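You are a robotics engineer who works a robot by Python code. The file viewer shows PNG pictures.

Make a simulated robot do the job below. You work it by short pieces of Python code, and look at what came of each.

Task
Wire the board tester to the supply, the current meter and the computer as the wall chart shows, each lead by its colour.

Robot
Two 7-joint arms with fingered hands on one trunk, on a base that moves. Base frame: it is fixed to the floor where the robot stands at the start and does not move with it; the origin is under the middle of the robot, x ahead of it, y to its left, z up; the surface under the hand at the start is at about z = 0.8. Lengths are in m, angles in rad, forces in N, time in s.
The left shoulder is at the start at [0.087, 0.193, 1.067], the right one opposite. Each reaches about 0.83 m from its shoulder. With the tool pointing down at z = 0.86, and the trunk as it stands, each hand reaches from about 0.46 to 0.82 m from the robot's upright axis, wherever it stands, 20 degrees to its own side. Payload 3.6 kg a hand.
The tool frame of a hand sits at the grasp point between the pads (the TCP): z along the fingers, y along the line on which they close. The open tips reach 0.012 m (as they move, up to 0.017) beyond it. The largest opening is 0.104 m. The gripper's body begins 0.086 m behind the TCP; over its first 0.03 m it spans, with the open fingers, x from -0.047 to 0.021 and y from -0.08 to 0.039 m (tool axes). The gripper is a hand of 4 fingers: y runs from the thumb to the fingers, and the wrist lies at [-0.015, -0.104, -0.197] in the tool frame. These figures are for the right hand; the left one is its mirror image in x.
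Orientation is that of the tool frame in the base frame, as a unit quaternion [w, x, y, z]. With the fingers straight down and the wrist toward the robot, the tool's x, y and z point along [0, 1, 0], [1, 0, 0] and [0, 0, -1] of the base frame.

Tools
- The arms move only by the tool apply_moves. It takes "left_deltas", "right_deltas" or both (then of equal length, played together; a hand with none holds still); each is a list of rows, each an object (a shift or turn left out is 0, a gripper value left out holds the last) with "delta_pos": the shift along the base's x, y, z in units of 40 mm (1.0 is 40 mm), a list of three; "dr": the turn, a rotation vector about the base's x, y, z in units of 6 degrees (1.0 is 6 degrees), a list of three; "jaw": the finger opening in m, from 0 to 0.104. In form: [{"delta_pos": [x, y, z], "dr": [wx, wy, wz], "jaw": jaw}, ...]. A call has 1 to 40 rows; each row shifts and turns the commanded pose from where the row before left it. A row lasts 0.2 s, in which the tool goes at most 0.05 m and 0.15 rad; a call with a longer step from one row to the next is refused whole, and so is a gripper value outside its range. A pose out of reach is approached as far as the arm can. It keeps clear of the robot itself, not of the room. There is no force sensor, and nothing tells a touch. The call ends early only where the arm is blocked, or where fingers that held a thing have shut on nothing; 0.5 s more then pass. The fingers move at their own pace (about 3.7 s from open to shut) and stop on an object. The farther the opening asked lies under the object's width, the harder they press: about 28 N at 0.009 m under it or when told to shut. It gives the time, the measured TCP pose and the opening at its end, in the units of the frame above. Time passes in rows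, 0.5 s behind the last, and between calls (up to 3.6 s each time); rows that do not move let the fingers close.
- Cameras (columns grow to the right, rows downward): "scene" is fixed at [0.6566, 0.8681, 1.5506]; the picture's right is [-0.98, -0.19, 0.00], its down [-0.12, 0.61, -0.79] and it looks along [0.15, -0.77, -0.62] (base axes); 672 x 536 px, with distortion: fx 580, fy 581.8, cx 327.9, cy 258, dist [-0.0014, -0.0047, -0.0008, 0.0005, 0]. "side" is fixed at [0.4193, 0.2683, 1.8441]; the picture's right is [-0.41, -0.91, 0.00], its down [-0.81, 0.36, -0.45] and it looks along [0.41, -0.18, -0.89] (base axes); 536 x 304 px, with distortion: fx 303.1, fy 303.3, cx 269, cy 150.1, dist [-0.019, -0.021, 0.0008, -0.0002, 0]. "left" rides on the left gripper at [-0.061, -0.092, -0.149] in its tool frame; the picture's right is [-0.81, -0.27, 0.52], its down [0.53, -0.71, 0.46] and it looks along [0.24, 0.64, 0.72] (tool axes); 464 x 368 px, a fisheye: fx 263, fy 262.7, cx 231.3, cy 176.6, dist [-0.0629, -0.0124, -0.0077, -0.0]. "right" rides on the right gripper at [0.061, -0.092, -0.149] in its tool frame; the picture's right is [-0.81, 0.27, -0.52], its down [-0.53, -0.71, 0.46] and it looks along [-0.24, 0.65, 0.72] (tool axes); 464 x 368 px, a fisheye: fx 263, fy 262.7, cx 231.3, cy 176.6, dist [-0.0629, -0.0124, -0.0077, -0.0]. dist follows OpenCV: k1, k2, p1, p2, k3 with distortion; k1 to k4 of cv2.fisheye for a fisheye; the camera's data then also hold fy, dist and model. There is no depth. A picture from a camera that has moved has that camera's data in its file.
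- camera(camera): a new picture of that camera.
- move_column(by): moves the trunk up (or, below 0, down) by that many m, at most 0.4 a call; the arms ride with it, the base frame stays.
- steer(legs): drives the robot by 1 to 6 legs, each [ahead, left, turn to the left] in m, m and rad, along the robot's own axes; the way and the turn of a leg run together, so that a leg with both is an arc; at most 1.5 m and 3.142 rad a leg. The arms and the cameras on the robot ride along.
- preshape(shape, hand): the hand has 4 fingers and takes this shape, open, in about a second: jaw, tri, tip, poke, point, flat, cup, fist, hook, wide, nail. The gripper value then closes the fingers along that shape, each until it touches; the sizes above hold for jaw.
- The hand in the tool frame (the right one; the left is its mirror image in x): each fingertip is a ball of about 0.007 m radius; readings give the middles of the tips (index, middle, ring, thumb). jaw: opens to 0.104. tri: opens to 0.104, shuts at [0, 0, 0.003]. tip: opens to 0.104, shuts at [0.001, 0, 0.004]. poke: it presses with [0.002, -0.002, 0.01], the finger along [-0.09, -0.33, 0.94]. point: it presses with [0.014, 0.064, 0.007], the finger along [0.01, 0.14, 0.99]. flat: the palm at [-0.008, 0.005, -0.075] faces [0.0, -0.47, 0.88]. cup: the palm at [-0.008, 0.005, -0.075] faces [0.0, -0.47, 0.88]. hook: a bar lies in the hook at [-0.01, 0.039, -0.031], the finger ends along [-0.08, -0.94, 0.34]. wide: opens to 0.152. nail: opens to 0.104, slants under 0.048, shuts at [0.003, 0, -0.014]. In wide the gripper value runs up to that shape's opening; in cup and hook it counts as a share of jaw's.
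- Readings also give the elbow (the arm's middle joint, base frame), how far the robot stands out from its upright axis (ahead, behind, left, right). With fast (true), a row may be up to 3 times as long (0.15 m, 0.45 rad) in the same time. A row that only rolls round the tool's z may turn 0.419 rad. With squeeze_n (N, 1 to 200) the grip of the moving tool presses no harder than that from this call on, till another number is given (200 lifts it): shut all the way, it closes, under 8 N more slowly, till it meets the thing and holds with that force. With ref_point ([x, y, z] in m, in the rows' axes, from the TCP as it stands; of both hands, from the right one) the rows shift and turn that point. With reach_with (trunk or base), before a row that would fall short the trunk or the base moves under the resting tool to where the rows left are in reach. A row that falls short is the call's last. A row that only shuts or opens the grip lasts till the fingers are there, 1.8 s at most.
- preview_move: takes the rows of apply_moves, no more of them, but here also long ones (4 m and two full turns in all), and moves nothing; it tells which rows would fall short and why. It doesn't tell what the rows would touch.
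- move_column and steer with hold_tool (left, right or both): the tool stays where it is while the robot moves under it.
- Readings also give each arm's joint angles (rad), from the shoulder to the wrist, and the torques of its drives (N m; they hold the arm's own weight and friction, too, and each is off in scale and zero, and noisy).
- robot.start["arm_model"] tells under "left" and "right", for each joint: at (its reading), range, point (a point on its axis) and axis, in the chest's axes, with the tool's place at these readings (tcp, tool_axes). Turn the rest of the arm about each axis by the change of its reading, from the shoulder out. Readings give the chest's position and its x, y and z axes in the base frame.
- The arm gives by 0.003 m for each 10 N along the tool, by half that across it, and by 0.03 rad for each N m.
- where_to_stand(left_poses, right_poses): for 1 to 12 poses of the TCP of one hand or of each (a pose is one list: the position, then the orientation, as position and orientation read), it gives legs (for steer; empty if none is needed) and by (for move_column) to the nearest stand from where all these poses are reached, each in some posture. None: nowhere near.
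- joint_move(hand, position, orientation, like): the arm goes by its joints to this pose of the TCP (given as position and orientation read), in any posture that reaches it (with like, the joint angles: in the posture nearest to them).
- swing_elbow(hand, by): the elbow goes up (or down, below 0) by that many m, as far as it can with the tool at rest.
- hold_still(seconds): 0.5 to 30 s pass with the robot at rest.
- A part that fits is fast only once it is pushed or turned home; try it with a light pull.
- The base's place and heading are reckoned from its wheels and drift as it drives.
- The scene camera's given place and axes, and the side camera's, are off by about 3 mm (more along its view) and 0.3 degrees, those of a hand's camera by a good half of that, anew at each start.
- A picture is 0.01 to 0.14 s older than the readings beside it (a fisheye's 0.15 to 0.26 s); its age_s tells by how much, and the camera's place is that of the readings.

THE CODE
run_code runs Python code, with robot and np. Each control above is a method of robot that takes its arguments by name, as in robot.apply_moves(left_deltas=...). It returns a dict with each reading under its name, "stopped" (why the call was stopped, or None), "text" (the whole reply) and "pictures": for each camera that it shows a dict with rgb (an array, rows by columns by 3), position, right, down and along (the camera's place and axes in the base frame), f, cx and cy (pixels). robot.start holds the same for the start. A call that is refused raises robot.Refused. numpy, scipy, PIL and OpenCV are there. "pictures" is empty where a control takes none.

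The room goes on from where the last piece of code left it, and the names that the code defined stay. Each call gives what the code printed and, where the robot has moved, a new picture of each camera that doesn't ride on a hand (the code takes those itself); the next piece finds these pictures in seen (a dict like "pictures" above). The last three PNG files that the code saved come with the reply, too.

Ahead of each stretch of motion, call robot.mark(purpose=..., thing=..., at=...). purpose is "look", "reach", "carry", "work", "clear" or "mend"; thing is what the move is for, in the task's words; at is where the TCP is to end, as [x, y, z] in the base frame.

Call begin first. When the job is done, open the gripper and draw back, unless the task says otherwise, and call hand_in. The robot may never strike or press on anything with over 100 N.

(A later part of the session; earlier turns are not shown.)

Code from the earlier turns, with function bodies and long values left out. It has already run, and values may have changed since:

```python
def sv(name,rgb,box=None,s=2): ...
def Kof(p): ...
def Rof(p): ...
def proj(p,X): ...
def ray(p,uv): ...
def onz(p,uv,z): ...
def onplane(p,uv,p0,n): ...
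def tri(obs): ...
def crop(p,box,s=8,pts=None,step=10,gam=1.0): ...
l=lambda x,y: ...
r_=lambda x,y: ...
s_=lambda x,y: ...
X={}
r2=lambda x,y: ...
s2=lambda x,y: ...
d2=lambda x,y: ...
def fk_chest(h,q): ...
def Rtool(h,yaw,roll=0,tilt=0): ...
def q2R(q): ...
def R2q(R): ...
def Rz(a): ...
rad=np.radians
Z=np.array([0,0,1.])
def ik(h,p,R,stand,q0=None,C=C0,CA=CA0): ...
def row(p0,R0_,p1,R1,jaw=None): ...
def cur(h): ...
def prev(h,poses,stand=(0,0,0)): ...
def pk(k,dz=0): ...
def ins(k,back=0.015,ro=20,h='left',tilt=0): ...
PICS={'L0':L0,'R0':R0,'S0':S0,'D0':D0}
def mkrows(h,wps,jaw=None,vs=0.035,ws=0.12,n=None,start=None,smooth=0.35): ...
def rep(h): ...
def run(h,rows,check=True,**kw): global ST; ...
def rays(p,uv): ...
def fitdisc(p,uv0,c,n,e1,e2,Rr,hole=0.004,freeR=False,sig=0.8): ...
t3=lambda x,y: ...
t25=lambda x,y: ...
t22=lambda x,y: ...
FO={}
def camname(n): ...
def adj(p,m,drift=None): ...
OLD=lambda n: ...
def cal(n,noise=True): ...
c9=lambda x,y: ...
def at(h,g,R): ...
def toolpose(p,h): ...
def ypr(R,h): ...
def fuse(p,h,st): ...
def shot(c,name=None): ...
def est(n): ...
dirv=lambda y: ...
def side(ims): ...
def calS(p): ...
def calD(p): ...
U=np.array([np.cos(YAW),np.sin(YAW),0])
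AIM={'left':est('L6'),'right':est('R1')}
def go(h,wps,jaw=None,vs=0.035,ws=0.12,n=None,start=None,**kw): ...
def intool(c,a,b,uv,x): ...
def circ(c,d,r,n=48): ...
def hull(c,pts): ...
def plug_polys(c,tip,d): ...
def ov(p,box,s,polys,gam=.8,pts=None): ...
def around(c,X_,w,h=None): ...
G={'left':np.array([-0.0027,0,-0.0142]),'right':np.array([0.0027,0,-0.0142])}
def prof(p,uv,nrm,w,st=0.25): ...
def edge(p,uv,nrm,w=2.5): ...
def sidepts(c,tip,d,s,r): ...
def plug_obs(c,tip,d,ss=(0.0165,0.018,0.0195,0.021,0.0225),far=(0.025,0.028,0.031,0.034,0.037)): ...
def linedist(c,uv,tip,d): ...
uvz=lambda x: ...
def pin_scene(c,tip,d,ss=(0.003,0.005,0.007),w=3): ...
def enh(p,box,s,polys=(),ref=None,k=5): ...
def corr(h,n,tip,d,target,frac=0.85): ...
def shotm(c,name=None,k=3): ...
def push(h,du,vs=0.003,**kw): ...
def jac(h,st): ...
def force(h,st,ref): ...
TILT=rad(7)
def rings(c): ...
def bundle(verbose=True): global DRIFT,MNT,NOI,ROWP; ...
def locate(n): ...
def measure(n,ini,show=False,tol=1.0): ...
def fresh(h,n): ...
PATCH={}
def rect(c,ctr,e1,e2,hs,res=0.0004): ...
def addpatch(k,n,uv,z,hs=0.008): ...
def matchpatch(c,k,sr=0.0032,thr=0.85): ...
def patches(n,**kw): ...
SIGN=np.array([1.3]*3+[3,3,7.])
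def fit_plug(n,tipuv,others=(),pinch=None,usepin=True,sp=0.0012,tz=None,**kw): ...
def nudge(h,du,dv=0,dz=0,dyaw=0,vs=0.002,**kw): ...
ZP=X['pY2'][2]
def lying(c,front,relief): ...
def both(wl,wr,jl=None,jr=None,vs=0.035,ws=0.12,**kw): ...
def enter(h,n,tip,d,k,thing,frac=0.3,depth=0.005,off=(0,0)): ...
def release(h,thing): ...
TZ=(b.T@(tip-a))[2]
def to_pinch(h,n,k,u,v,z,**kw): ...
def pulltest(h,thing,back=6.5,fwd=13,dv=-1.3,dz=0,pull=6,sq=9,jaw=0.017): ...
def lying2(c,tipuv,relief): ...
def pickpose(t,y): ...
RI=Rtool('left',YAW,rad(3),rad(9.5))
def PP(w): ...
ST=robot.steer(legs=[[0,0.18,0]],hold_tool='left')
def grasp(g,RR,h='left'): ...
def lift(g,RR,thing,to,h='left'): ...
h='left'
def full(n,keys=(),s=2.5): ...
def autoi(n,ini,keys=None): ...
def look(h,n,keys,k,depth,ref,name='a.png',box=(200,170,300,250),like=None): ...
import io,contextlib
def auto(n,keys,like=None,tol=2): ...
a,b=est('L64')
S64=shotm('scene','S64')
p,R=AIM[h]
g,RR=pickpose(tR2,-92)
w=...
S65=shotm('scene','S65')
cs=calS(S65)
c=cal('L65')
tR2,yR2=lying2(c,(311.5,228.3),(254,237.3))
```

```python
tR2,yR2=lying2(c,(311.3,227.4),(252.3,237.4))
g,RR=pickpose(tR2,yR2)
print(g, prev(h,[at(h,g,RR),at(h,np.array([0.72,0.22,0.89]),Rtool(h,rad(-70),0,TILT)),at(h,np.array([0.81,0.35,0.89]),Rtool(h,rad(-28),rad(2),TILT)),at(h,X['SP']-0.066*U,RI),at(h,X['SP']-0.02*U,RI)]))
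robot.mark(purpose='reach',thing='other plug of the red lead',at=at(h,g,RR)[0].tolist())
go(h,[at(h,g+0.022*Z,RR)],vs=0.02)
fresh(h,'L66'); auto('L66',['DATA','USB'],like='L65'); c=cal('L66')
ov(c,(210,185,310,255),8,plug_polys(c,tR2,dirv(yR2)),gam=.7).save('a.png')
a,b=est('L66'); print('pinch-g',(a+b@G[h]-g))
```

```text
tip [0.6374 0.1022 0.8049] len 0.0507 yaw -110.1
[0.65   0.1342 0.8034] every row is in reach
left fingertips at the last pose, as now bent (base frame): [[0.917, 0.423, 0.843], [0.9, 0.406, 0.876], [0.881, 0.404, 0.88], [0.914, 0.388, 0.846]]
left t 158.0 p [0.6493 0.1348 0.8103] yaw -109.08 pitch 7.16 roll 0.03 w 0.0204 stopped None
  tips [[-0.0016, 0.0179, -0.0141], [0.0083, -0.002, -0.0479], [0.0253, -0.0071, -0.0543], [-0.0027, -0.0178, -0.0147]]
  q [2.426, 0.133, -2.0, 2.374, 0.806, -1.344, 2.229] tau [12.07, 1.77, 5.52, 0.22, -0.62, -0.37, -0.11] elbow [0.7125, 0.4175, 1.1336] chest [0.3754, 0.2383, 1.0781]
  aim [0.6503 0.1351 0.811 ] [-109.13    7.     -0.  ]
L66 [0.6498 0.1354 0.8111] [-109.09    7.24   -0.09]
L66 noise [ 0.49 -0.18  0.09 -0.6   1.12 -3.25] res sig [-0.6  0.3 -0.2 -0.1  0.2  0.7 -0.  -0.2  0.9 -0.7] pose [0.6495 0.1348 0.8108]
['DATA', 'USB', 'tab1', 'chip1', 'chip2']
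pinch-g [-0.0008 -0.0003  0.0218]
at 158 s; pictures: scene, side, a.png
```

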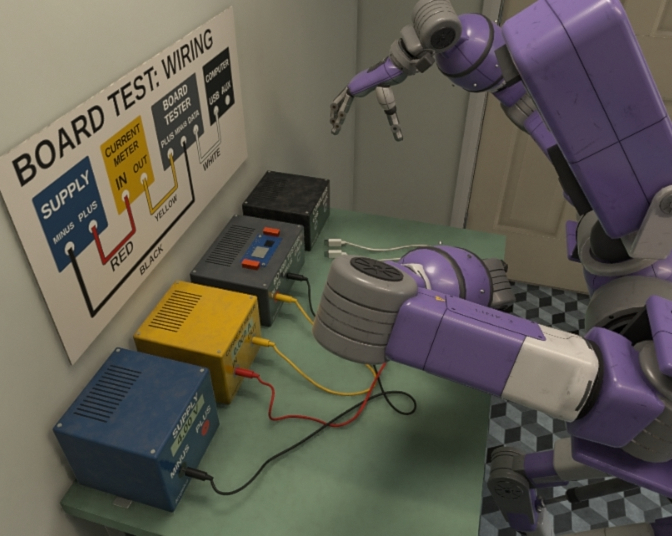

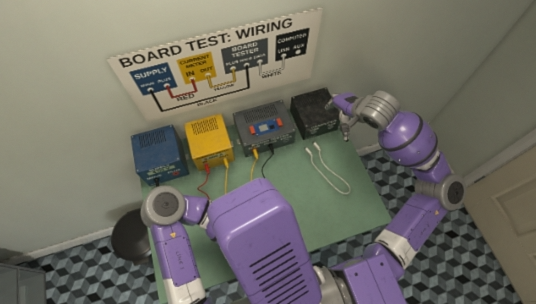

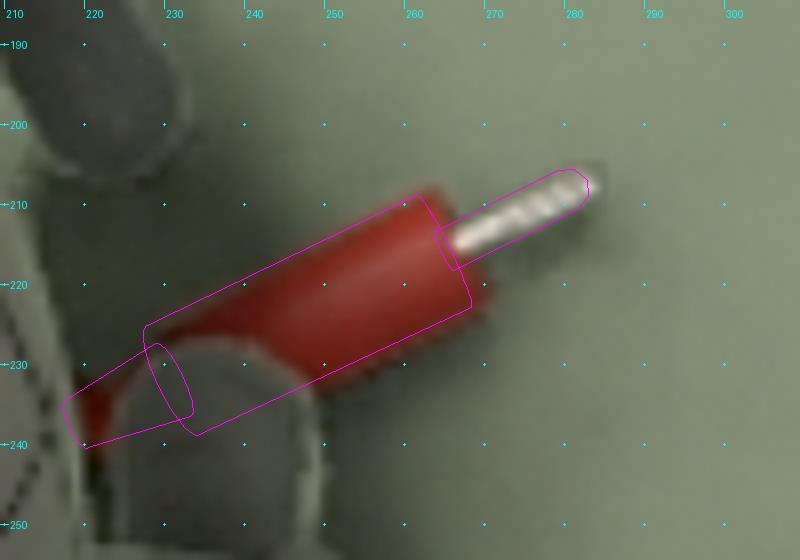

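```python
t2=onz(c,np.array((285.3,206.8)),ZP); print(t2-tR2)
g,RR=pickpose(t2,yR2+.5)
grasp(g,RR)
tgt=at(h,X['SP']-0.066*U,RI)
lift(g,RR,'red lead plug to the supply PLUS',tgt[0])
go(h,[at(h,g+np.array([0.01,0.025,0.06]),Rtool(h,rad(-100),0,TILT)),at(h,np.array([0.72,0.23,0.885]),Rtool(h,rad(-66),0,TILT)),at(h,np.array([0.805,0.35,0.88]),Rtool(h,rad(-26),rad(2),TILT)),tgt],vs=0.03)
fresh(h,'L67'); S67=shotm('scene','S67'); cs=calS(S67)
auto('L67',['SP','s_scr','s_scr2'],like='L56')
full('L67',['SP','SM','s_scr','s_scr2','sv1','m_scr2']).save('a.png')
side([crop(PICS['L67'],(205,170,305,250),6,gam=.7),crop(cs,around(cs,X['SP']-0.04*U,30),9,gam=.7)]).save('b.png')
```

```text
[-0.0012 -0.0013  0.    ]
left t 159.3 p [0.6491 0.1342 0.7922] yaw -108.68 pitch 7.20 roll -0.20 w 0.0214 stopped None
  tips [[-0.0035, 0.0168, -0.0141], [0.0083, -0.002, -0.0479], [0.0253, -0.0071, -0.0543], [-0.0019, -0.0182, -0.0163]]
  q [2.328, 0.134, -2.007, 2.354, 0.735, -1.398, 2.215] tau [9.59, 0.55, 3.26, 0.47, 0.17, 0.15, -0.17] elbow [0.7183, 0.4191, 1.101] chest [0.3749, 0.2387, 1.0783]
  aim [0.6488 0.134  0.789 ] [-108.63    7.     -0.  ]
left t 160.8 p [0.6498 0.1343 0.7915] yaw -108.68 pitch 7.20 roll -0.20 w 0.0093 stopped None
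  tips [[-0.0041, 0.0098, -0.0158], [0.0075, -0.0036, -0.0524], [0.0249, -0.0066, -0.06], [-0.0026, -0.0124, -0.0163]]
  q [2.328, 0.134, -2.007, 2.353, 0.731, -1.398, 2.215] tau [9.43, -0.3, 3.03, 0.73, 0.28, 0.0, -0.15] elbow [0.7156, 0.421, 1.1022] chest [0.3751, 0.2385, 1.0781]
left t 161.7 p [0.6508 0.1349 0.8033] yaw -108.67 pitch 7.16 roll 0.06 w 0.0063 stopped None
  tips [[-0.0042, 0.0092, -0.0141], [0.008, -0.0027, -0.0579], [0.0245, -0.0053, -0.0653], [-0.0023, -0.0126, -0.0159]]
  q [2.351, 0.147, -1.974, 2.367, 0.778, -1.401, 2.196] tau [12.56, 1.34, 6.19, 0.42, -0.53, -0.34, -0.08] elbow [0.7171, 0.4254, 1.1088] chest [0.3755, 0.2384, 1.078]
  aim [0.6488 0.134  0.805 ] [-108.63    7.     -0.  ]
left t 165.7 p [0.8703 0.4104 0.8284] yaw -4.95 pitch 9.43 roll 2.82 w 0.0064 stopped None
  tips [[-0.0053, 0.0094, -0.0138], [0.0081, -0.002, -0.0593], [0.0254, -0.0045, -0.0659], [-0.0034, -0.0122, -0.0161]]
  q [2.372, 0.62, -1.963, 1.78, 1.29, -1.752, 2.754] tau [15.86, -0.11, 6.26, -1.28, -0.56, -0.51, -0.13] elbow [0.685, 0.5681, 1.1096] chest [0.3755, 0.2384, 1.0779]
  aim [0.8695 0.4086 0.8288] [-4.79  9.49  3.04]
L67 [0.8719 0.4123 0.8293] [-5.1   9.65  2.7 ]
L67 noise [-0.47  2.9  -0.11 -6.24 -1.31 -1.4 ] res sig [-0.3  0.5  0.5 -0.6 -0.2  0.6] pose [0.8693 0.4096 0.8277]
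['SP', 's_scr', 's_scr2']
at 166 s; pictures: scene, side, a.png, b.png
```

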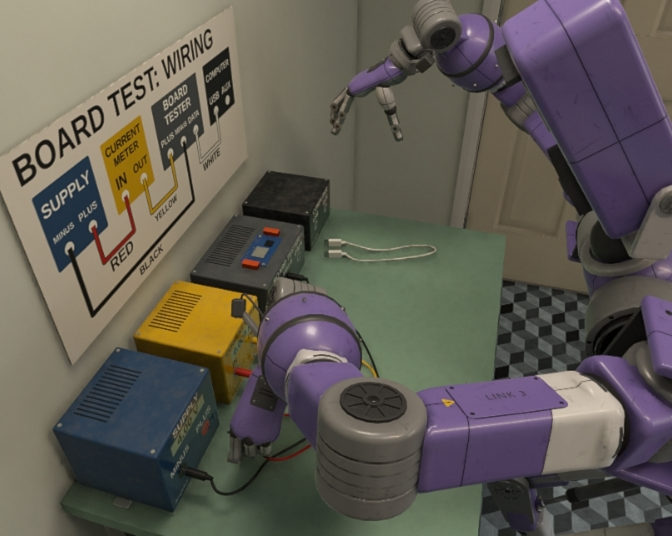

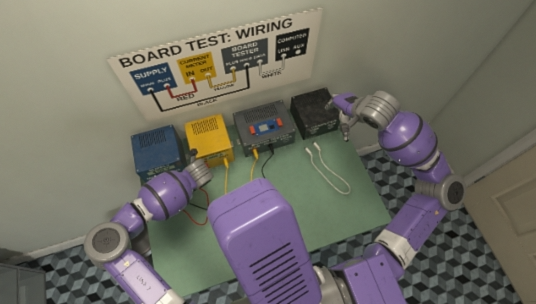

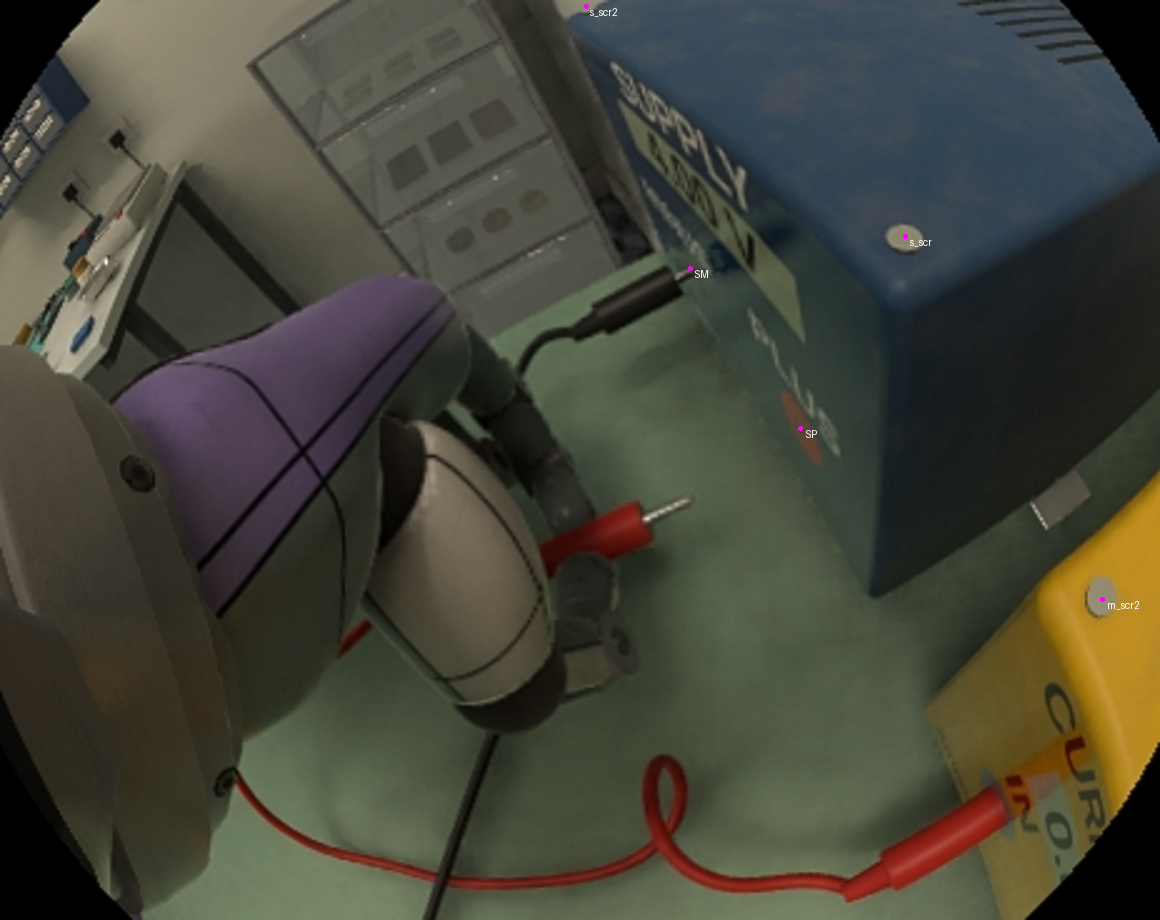

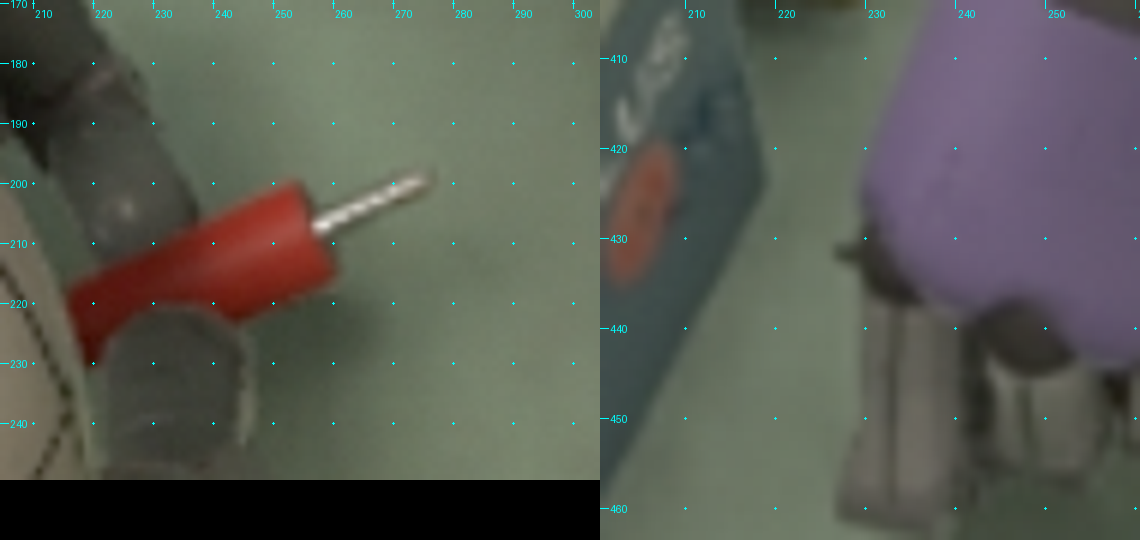

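```python
auto('L67',['SP','s_scr','s_scr2','m_scr2'],like='L56')
addpatch('sv2','L67',np.array((1045,38))/2.5-.5,0.9281,hs=0.006)
addpatch('tab2','L67',np.array((1063,505))/2.5-.5,0.8005,hs=0.008)
tip,d,pts=fit_plug('L67',(276.8,199.0),others=[(cs,(227.5,431.9),'axis')],tz=(TZ,.001),far=())
print(uvz(tip-X['SP']))
side([ov(cal('L67'),(215,175,295,235),7,plug_polys(cal('L67'),tip,d),gam=.7,pts=pts),ov(cs,around(cs,tip,10),24,plug_polys(cs,tip,d)+rings(cs),gam=.7)]).save('a.png')
```

```text
L67 noise [-0.39  2.62  0.2  -6.55 -1.1   2.51] res sig [-0.4  0.5  0.4 -0.6  0.   0.6] pose [0.8694 0.4099 0.8276]
['SP', 's_scr', 's_scr2']
sv2 [1.0302 0.4004 0.9281] True
tab2 [1.0047 0.3488 0.8005] True
plug yaw-YAW -2.22 pitch 0.53 r 5.56 tip in tool [-0.0356 -0.0036 -0.008 ] px [276.6 198.6] axis-pinch in tool [ 0.0001 -0.0011  0.0004] len 0.0317
  res [-0.1  0.   0.3 -0.   0.1  0.   0.   0.2 -0.2  0.   0.1 -0.1 -0.3 -0.3  0.3  0.   0.1  0.3 -0.9  0.3  0.3 -0.8]
[-0.0328 -0.0025 -0.0017]
at 166 s; pictures: a.png
```

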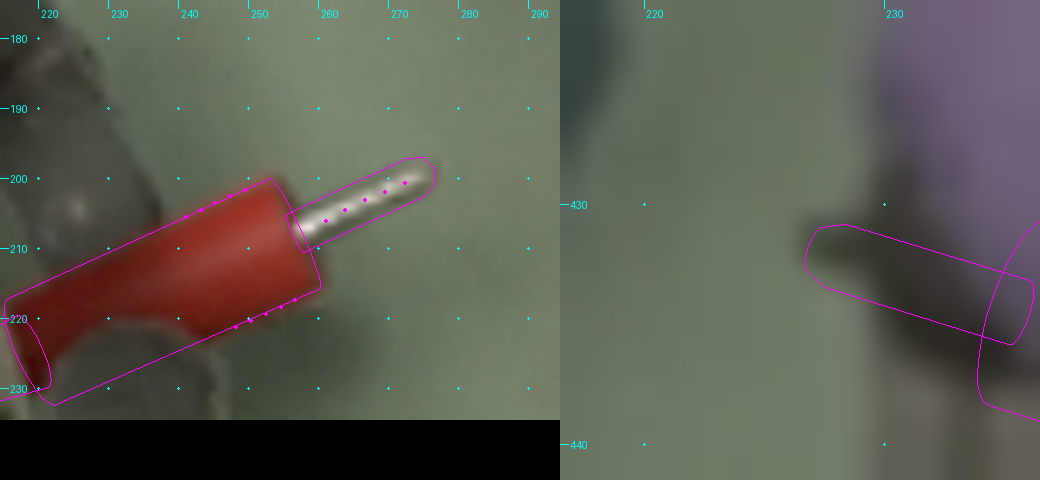

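```python
c=cal('L67')
ims=[]
for k in ['s_scr','s_scr2','m_scr2']:
    ims.append(ov(c,around(c,X[k],14),12,[proj(c,circ(X[k],Z,0.0025))],gam=.7))
ims.append(ov(c,around(c,X['SP'],18),10,rings(c),gam=.7))
side(ims).save('a.png')
ov(c,around(c,X['IN']-0.015*U,45),7,plug_polys(c,X['IN']+.014*U,U)[:1]+rings(c),gam=.7).save('b.png')
print({k:(FO['L67'][k]-proj(c,X[k])[0]).round(2) for k in FO['L67']})
```

```text
{'SP': array([ 0.16, -0.19]), 's_scr': array([-0.28,  0.4 ]), 's_scr2': array([-0.  , -0.18]), 'sv2': array([ 0., -0.]), 'tab2': array([-0.,  0.])}
at 166 s; pictures: a.png, b.png
```

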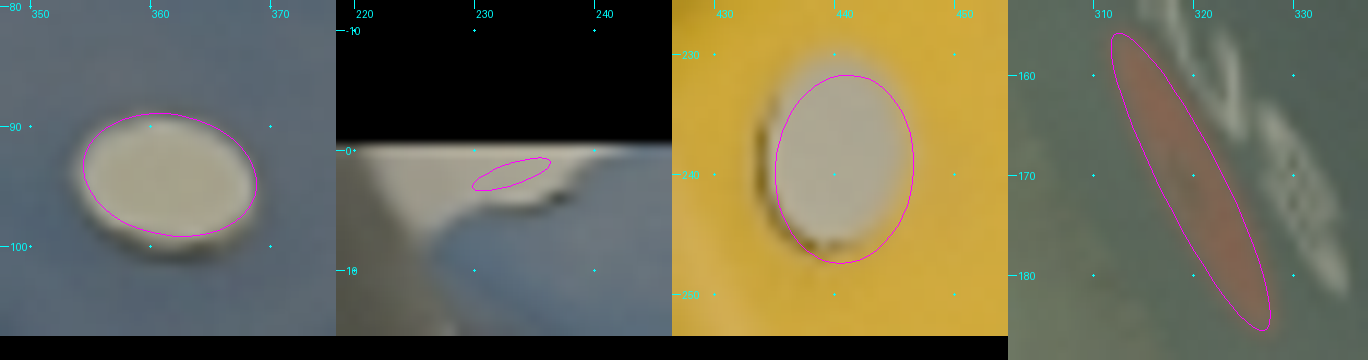

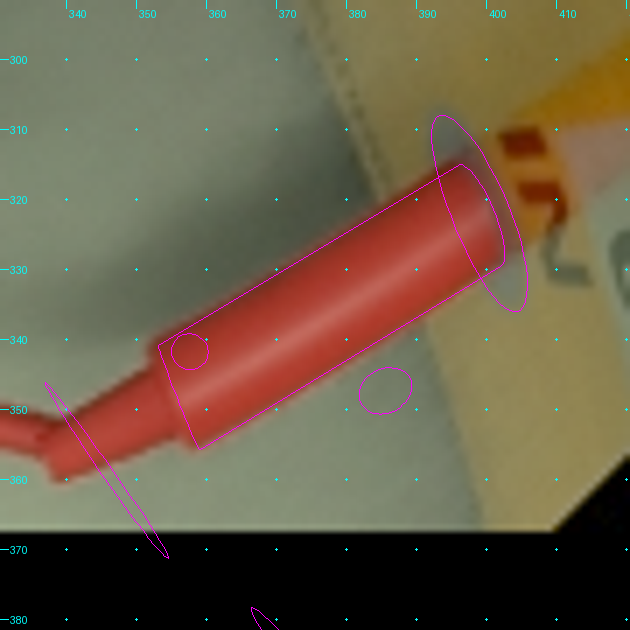

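```python
n='L67'
for k in ['sv2','tab2','s_scr2']: FO[n].pop(k,None)
FO[n]['m_scr2']=np.array((440.1,238.0)); FO[n]['IN']=proj(c,X['IN'])[0]+np.array([-.3,-.4]); locate(n)
addpatch('sv2','L67',np.array((1045,38))/2.5-.5,0.9281,hs=0.006)
addpatch('tab2','L67',np.array((1063,505))/2.5-.5,0.8005,hs=0.008)
tip,d,pts=fit_plug('L67',(276.9,199.0),others=[(cs,(227.5,432.1),'axis')],tz=(TZ,.001),far=())
print(uvz(tip-X['SP'])); a,b=est(n); TZ2=(b.T@(tip-a))[2]
w=corr(h,'L67',tip,d,X['SP']-0.006*U,frac=.75)
robot.mark(purpose='carry',thing='red lead plug to the supply PLUS',at=w[0].tolist())
go(h,[w],vs=.009,ws=.03)
fresh(h,'L68'); auto('L68',['s_scr','m_scr2'],like='L67')
S68=shotm('scene','S68'); cs=calS(S68)
tip,d,pts=fit_plug('L68',(276.9,199.0),tz=(TZ2,.0006),far=())
print(uvz(tip-X['SP']))
side([ov(cal('L68'),(215,175,295,235),7,plug_polys(cal('L68'),tip,d),gam=.7,pts=pts),ov(cs,around(cs,tip,12),20,plug_polys(cs,tip,d)+rings(cs),gam=.7)]).save('a.png')
full('L68',list(FO['L68'])+['SP','SM'],2).save('b.png')
```

```text
L67 noise [-0.71  3.24 -0.61 -3.19 -1.06 -0.29] res sig [-0.3  0.9 -0.  -0.4  0.2  0.2  0.1 -0.3] pose [0.8692 0.4096 0.8283]
sv2 [1.0322 0.4013 0.9281] True
tab2 [1.0052 0.3488 0.8005] True
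plug yaw-YAW -1.33 pitch -0.72 r 5.57 tip in tool [-0.0355 -0.0031 -0.0072] px [276.7 198.5] axis-pinch in tool [ 0.0001 -0.0011  0.0005] len 0.0318
  res [-0.1  0.   0.3 -0.   0.1  0.   0.   0.2 -0.2  0.   0.2 -0.  -0.3 -0.2  0.4 -0.   0.   0.4 -0.9  0.4 -0.   0. ]
[-0.0329 -0.0024 -0.0018]
left t 167.1 p [0.8978 0.4081 0.8285] yaw -3.75 pitch 9.98 roll 3.24 w 0.0055 stopped None
  tips [[-0.0036, 0.0087, -0.013], [0.0081, -0.002, -0.0593], [0.0254, -0.0045, -0.0659], [-0.0036, -0.0129, -0.0149]]
  q [2.349, 0.576, -1.948, 1.651, 1.281, -1.731, 2.698] tau [15.98, -0.63, 6.37, -1.07, -0.56, -0.49, -0.08] elbow [0.6924, 0.5517, 1.1031] chest [0.3755, 0.2384, 1.0779]
  aim [0.8966 0.4079 0.8303] [-3.79 10.03  3.05]
L68 [0.8977 0.4087 0.8288] [-3.78 10.04  3.16]
L68 noise [-2.95  3.6  -0.06 -3.54  0.43 -2.35] res sig [ 0.4 -0.5 -0.4  0.7 -1.2  0.4  0.7  0.2] pose [0.8932 0.4066 0.8278]
['s_scr', 'm_scr2', 'sv2', 'tab2']
plug yaw-YAW 0.23 pitch 1.20 r 5.55 tip in tool [-0.0355 -0.0029 -0.0072] px [276.6 198.3] axis-pinch in tool [ 0.     -0.0003  0.0001] len 0.0323
  res [-0.1  0.3  0.2  0.2 -0.1 -0.1 -0.1 -0.   0.1 -0.1  0.3 -0.3 -0.1 -0.  -0.4  0.   0.   0.1 -0.2  0.2 -0. ]
[-0.0089 -0.0021 -0.002 ]
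at 167 s; pictures: scene, side, a.png, b.png
```

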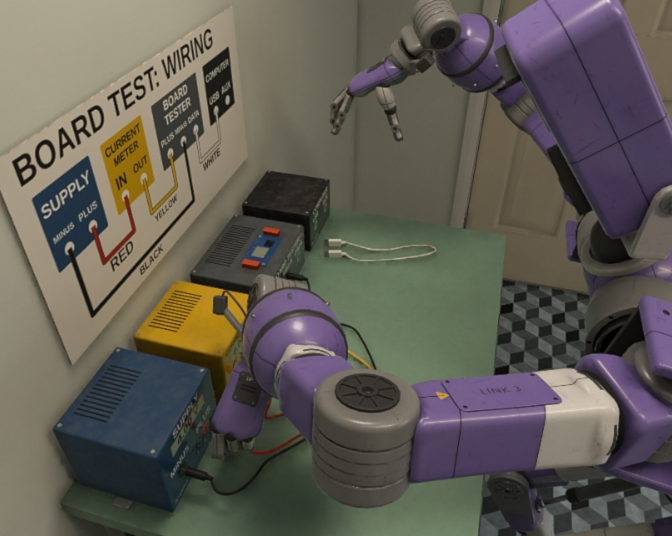

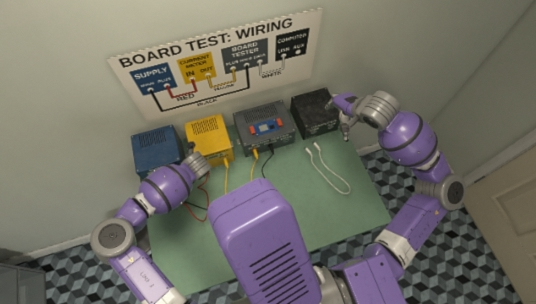

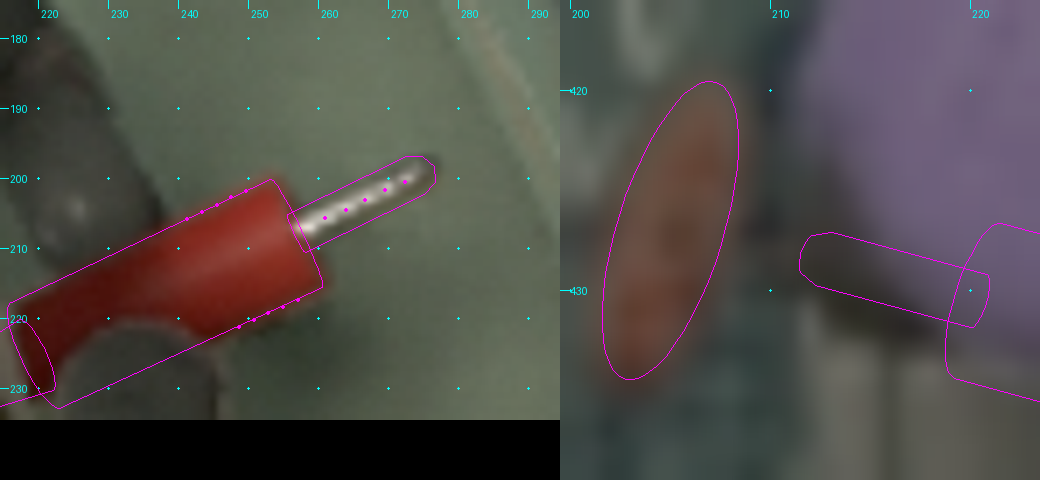

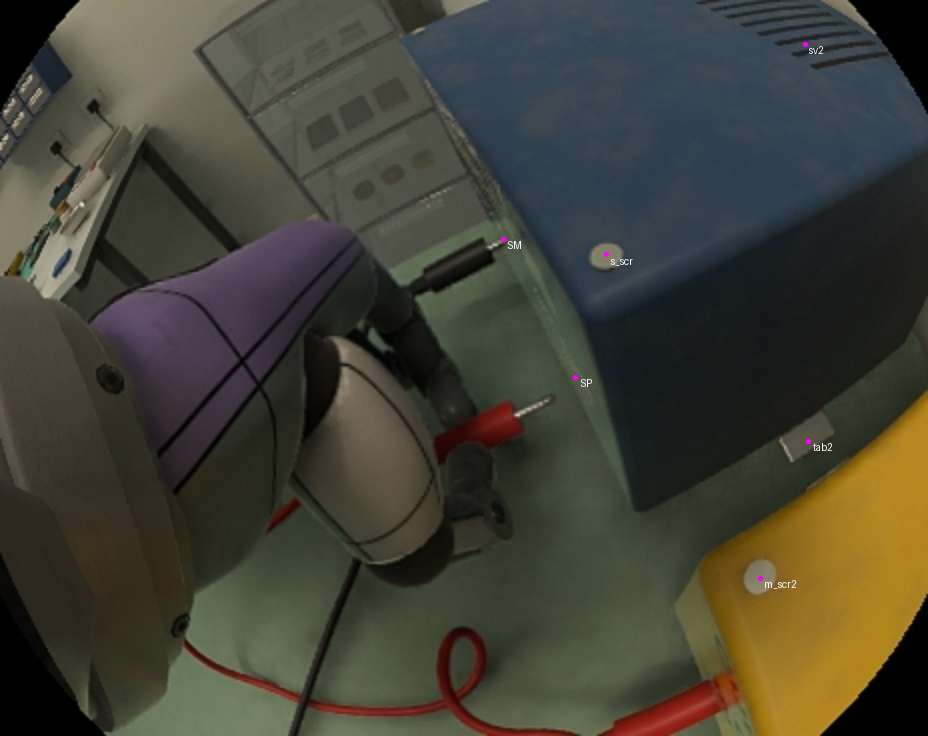

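```python
enter(h,'L68',tip,d,'SP','red lead plug into the supply PLUS')
F=force(h,ST,PICS['L68']['st']); print(F)
look(h,'L69',['s_scr','m_scr2'],'SP',0.005,'L68',like='L68')
```

```text
left t 168.8 p [0.9109 0.4098 0.8323] yaw -3.85 pitch 10.10 roll 3.34 w 0.0056 stopped None
  tips [[-0.004, 0.0097, -0.0145], [0.0081, -0.002, -0.0593], [0.0254, -0.0045, -0.0659], [-0.0021, -0.0116, -0.0152]]
  q [2.346, 0.559, -1.941, 1.587, 1.274, -1.721, 2.649] tau [17.16, -0.69, 6.69, -1.83, -1.06, -0.14, 0.0] elbow [0.6946, 0.5469, 1.1001] chest [0.3752, 0.2384, 1.0779]
  aim [0.9106 0.4088 0.8324] [-3.86  9.67  3.04]
[2.9 0.1 0.3]
L69 [0.9123 0.4112 0.8321] [-3.9  10.21  3.1 ]
L69 noise [-1.35  2.84 -0.62 -1.01 -0.51 -1.45] res sig [-0.3  0.2  0.2  0.1] pose [0.9097 0.4091 0.8316]
['s_scr', 'm_scr2']
pinch [-0.0263  0.0042  0.0028] F [2.9 0.1 0.3]
at 169 s; pictures: scene, side, a.png
```

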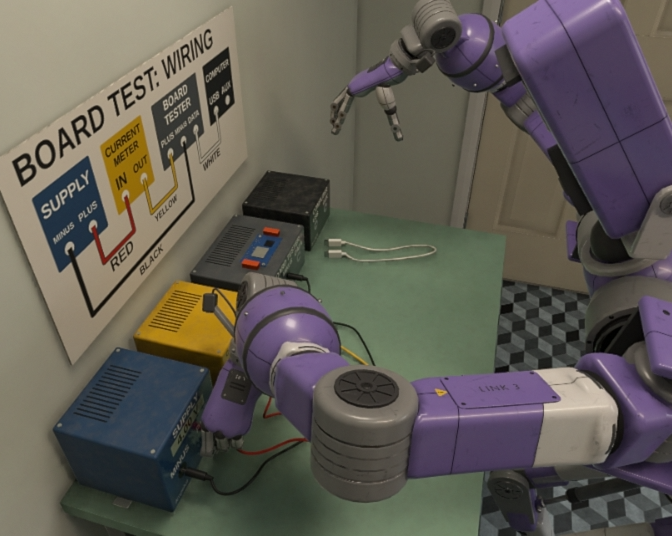

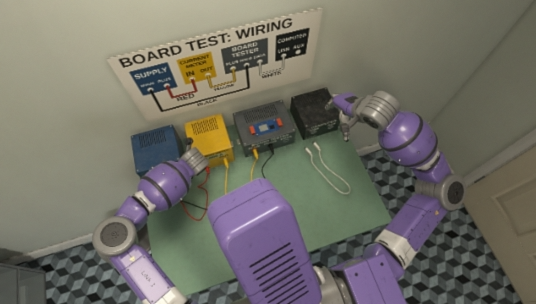

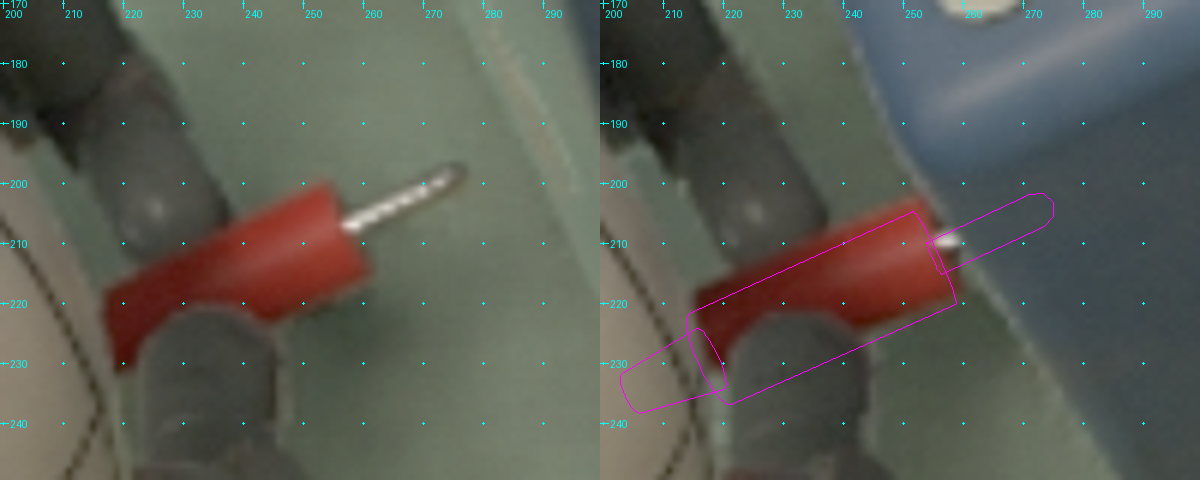

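```python
nudge(h,4.5,-2,-0.5,vs=.0025)
look(h,'L70',['s_scr','m_scr2'],'SP',0.0083,'L68',like='L69')
```

```text
left t 169.6 p [0.9126 0.4079 0.8322] yaw -3.75 pitch 9.98 roll 3.24 w 0.0057 stopped None
  tips [[-0.004, 0.0097, -0.0145], [0.0081, -0.002, -0.0593], [0.0254, -0.0045, -0.0659], [-0.0021, -0.0116, -0.0152]]
  q [2.342, 0.55, -1.937, 1.571, 1.276, -1.721, 2.644] tau [17.86, -1.1, 7.43, -2.03, -1.58, 0.46, 0.06] elbow [0.6975, 0.5461, 1.1035] chest [0.374, 0.239, 1.0773]
  aim [0.9149 0.4064 0.8319] [-3.86  9.67  3.04]
L70 [0.9133 0.41   0.833 ] [-3.77 10.08  3.16]
L70 noise [ -0.56   2.64   0.3  -11.2   -7.78  -3.69] res sig [ 1.4 -0.3  0.6  0.5 -2.2 -0.4 -0.8  1.2] pose [0.9094 0.4073 0.8313]
['s_scr', 'm_scr2', 'sv2', 'tab2']
pinch [-0.0263  0.0025  0.0026] F [ 6.1 -1.   0.3]
at 170 s; pictures: scene, side, a.png
```

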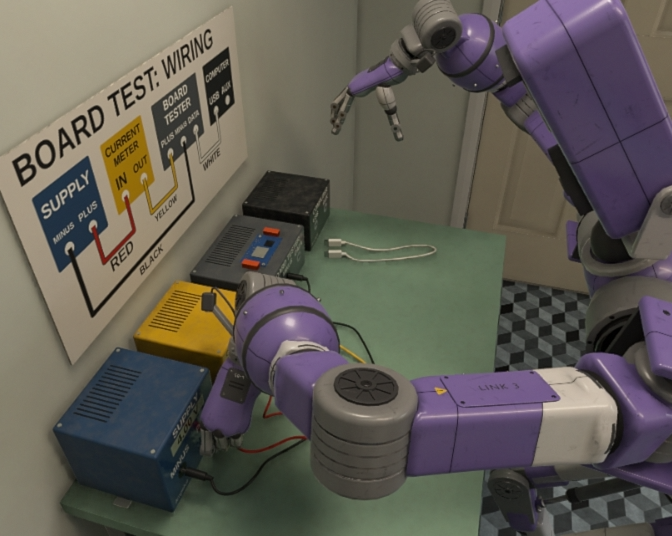

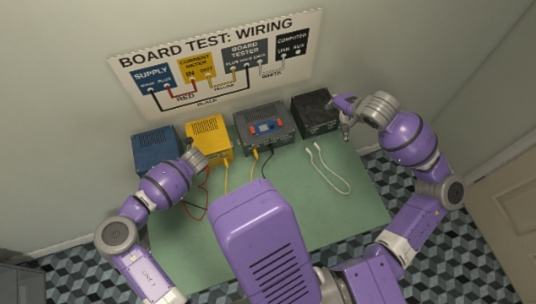

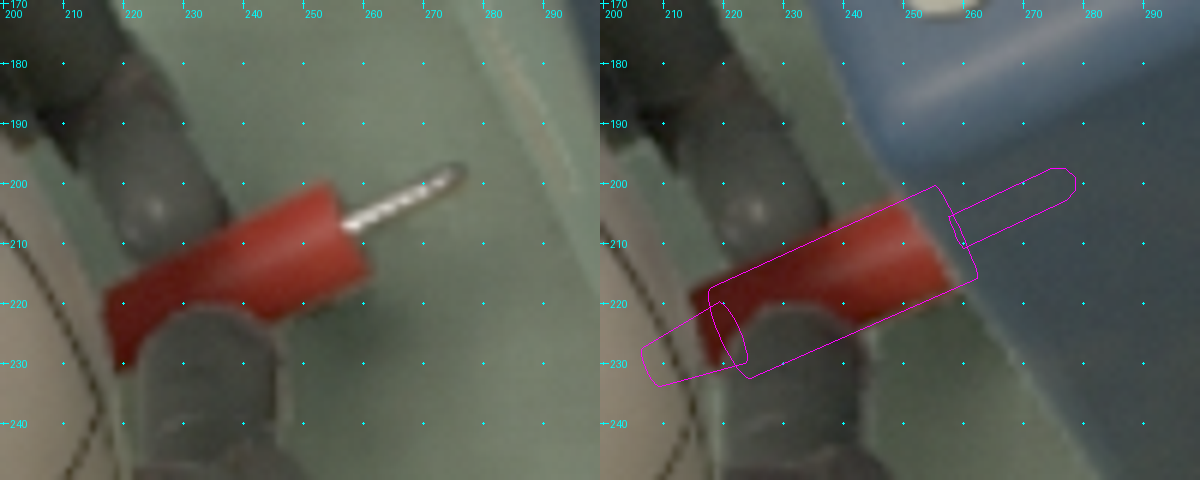

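```python
PATCH.pop('sv2'); KS=['s_scr','m_scr2']
auto('L70',KS,like='L69'); a,b=est('L70'); print('pinch',uvz(a+b@G[h]-X['SP']))
robot.mark(purpose='work',thing='press red plug home in the supply PLUS',at=(AIM[h][0]-0.008*U).tolist())
run(h,[{'jaw':.017}],check=False)
fresh(h,'L71'); auto('L71',KS,like='L70')
to_pinch(h,'L71','SP',-42.5,3.7,2.0,vs=.008)
fresh(h,'L72'); auto('L72',KS,like='L71'); a,b=est('L72'); print('pinch',uvz(a+b@G[h]-X['SP']))
side([ov(cal(n),(200,170,300,250),6,plug_polys(cal(n),X['SP']+.0083*U,U),gam=.6) for n in('L71','L72')]).save('a.png')
```

```text
L70 noise [-0.34  3.17  0.2  -2.75 -5.87  5.35] res sig [-0.5  0.   1.3 -0.  -1.   0.4] pose [0.9101 0.408  0.8316]
['s_scr', 'm_scr2', 'tab2']
pinch [-0.0256  0.0032  0.0028]
left t 171.1 p [0.9158 0.4058 0.8327] yaw -3.75 pitch 9.64 roll 3.25 w 0.0172 stopped None
  tips [[-0.0033, 0.0165, -0.0129], [0.0082, -0.0041, -0.0486], [0.0246, -0.0074, -0.0569], [-0.0027, -0.0167, -0.0145]]
  q [2.34, 0.545, -1.934, 1.557, 1.281, -1.721, 2.632] tau [16.85, 0.32, 6.31, -1.17, -0.52, -0.51, -0.06] elbow [0.6929, 0.5462, 1.1065] chest [0.3742, 0.2394, 1.0769]
L71 [0.9161 0.4087 0.8331] [-3.76  9.71  3.33]
L71 noise [-0.62  3.2  -0.24 -0.97 -0.31 -1.26] res sig [-0.2  0.3  0.1  0. ] pose [0.9139 0.4063 0.8319]
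['s_scr', 'm_scr2']
left t 172.4 p [0.8949 0.4097 0.8315] yaw -3.75 pitch 9.76 roll 3.25 w 0.0172 stopped None
  tips [[-0.0033, 0.0165, -0.0129], [0.0083, -0.0039, -0.0468], [0.0252, -0.0068, -0.0555], [-0.0027, -0.0167, -0.0145]]
  q [2.358, 0.585, -1.953, 1.662, 1.288, -1.73, 2.695] tau [16.8, -0.07, 6.13, -1.13, -0.42, -0.58, -0.12] elbow [0.6938, 0.5584, 1.1075] chest [0.3741, 0.2393, 1.0773]
  aim [0.8943 0.4101 0.8308] [-3.86  9.67  3.04]
L72 [0.8956 0.4119 0.8304] [-3.73  9.79  3.35]
L72 noise [-0.03  1.7  -1.17 -1.51 -3.67  5.14] res sig [-0.2 -0.1  0.9  0.3 -0.8  0.2] pose [0.8939 0.4101 0.8307]
['s_scr', 'm_scr2', 'tab2']
pinch [-0.0418  0.0038  0.0019]
at 172 s; pictures: scene, side, a.png
```

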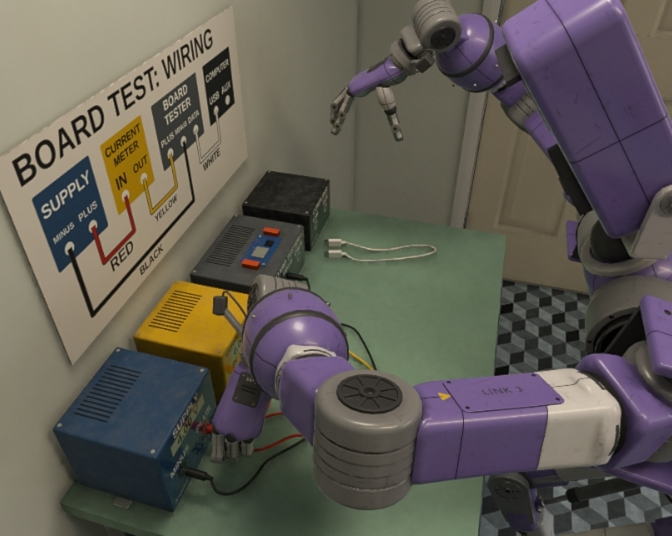

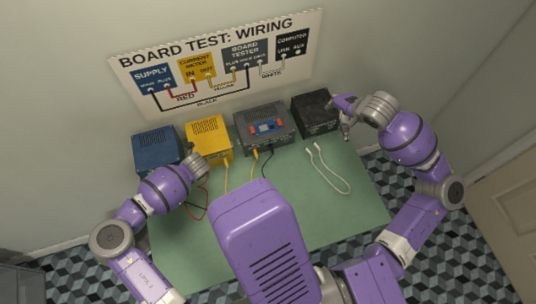

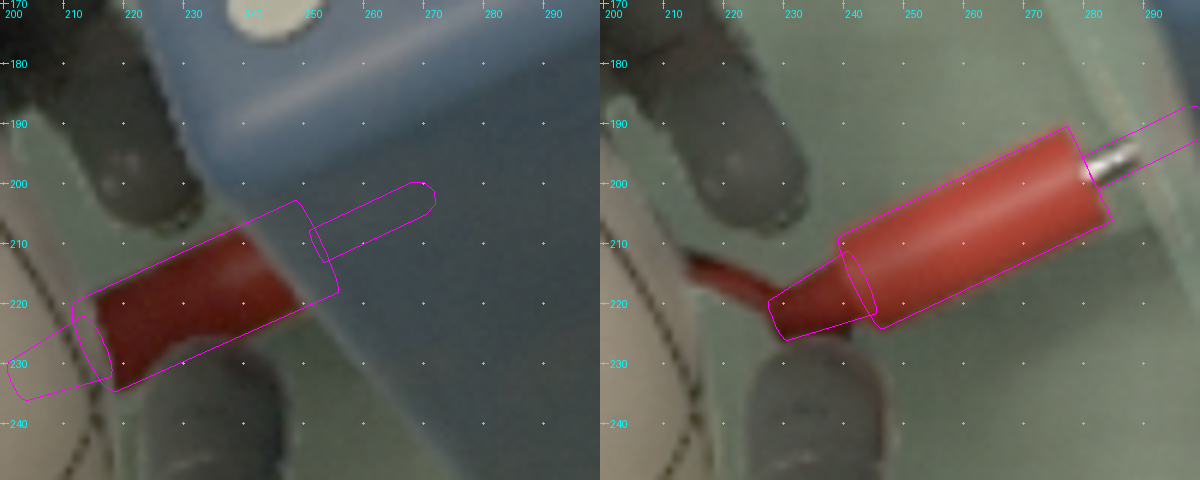

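```python
PATCH.pop('tab2')
run(h,[{'jaw':0.0}],check=False,squeeze_n=14)
fresh(h,'L73')
nudge(h,7.5,0,0.4,vs=.003)
look(h,'L74',KS,'SP',0.0083,'L73',like='L72')
a,b=est('L74'); e=uvz(a+b@G[h]-X['SP'])*1e3
if 2.3<e[1]<5.3 and 0.9<e[2]<3.3:
    nudge(h,8,0,0.3,vs=.003)
    look(h,'L75',KS,'SP',0.014,'L73',like='L74',name='c.png')
    cs=calS(shotm('scene','S75')); ov(cs,around(cs,X['SP']-0.008*U,14),20,plug_polys(cs,X['SP']+.014*U,U)[:1]+rings(cs),gam=.7).save('b.png')
```

```text
left t 174.3 p [0.8945 0.4099 0.8315] yaw -3.75 pitch 9.76 roll 3.25 w 0.0 stopped None
  tips [[-0.0043, 0.003, -0.0144], [0.009, -0.0029, -0.0524], [0.0254, -0.0065, -0.0614], [-0.0031, -0.0119, -0.0151]]
  q [2.358, 0.586, -1.953, 1.663, 1.29, -1.731, 2.695] tau [16.58, 0.07, 6.53, -1.42, -0.62, -0.43, -0.02] elbow [0.6938, 0.5584, 1.1075] chest [0.374, 0.2394, 1.0773]
L73 [0.8953 0.4122 0.8304] [-3.7   9.73  3.36]
left t 175.6 p [0.8976 0.4117 0.8317] yaw -3.52 pitch 9.51 roll 3.27 w 0.0 stopped None
  tips [[-0.0043, 0.0033, -0.014], [0.0078, -0.0015, -0.0582], [0.025, -0.0039, -0.0656], [-0.0006, -0.0123, -0.0147]]
  q [2.354, 0.576, -1.95, 1.637, 1.29, -1.73, 2.681] tau [19.11, -1.14, 7.93, -2.96, -2.28, 0.7, 0.18] elbow [0.6917, 0.5536, 1.1037] chest [0.3739, 0.2402, 1.0776]
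  aim [0.9018 0.4094 0.8312] [-3.86  9.67  3.04]
L74 [0.8987 0.4113 0.8316] [-3.6   9.58  3.24]
L74 noise [-1.02  2.26 -0.26 -0.83 -0.34  0.1 ] res sig [-0.2  0.1  0.1  0.1] pose [0.8966 0.4098 0.831 ]
['s_scr', 'm_scr2']
pinch [-0.0392  0.0037  0.0022] F [ 8.7 -1.1  0.6]
left t 176.9 p [0.9048 0.4105 0.8305] yaw -3.54 pitch 9.39 roll 3.16 w 0.0 stopped None
  tips [[-0.004, 0.0026, -0.0131], [0.0078, -0.0015, -0.0582], [0.025, -0.0039, -0.0656], [-0.0014, -0.0126, -0.0157]]
  q [2.347, 0.565, -1.946, 1.606, 1.288, -1.724, 2.66] tau [20.11, -1.68, 8.98, -4.95, -3.95, 2.13, 0.45] elbow [0.6928, 0.5511, 1.1059] chest [0.3726, 0.2399, 1.0773]
  aim [0.9097 0.4087 0.8315] [-3.86  9.67  3.04]
L75 [0.9048 0.4127 0.8312] [-3.74  9.41  3.16]
L75 noise [-1.77  3.55 -0.41 -1.12 -0.6  -1.63] res sig [-0.4  0.2  0.3  0.1] pose [0.9014 0.4104 0.8303]
['s_scr', 'm_scr2']
pinch [-0.0344  0.0047  0.0016] F [19.1 -1.5 -1.6]
at 177 s; pictures: scene, side, a.png, c.png, b.png
```

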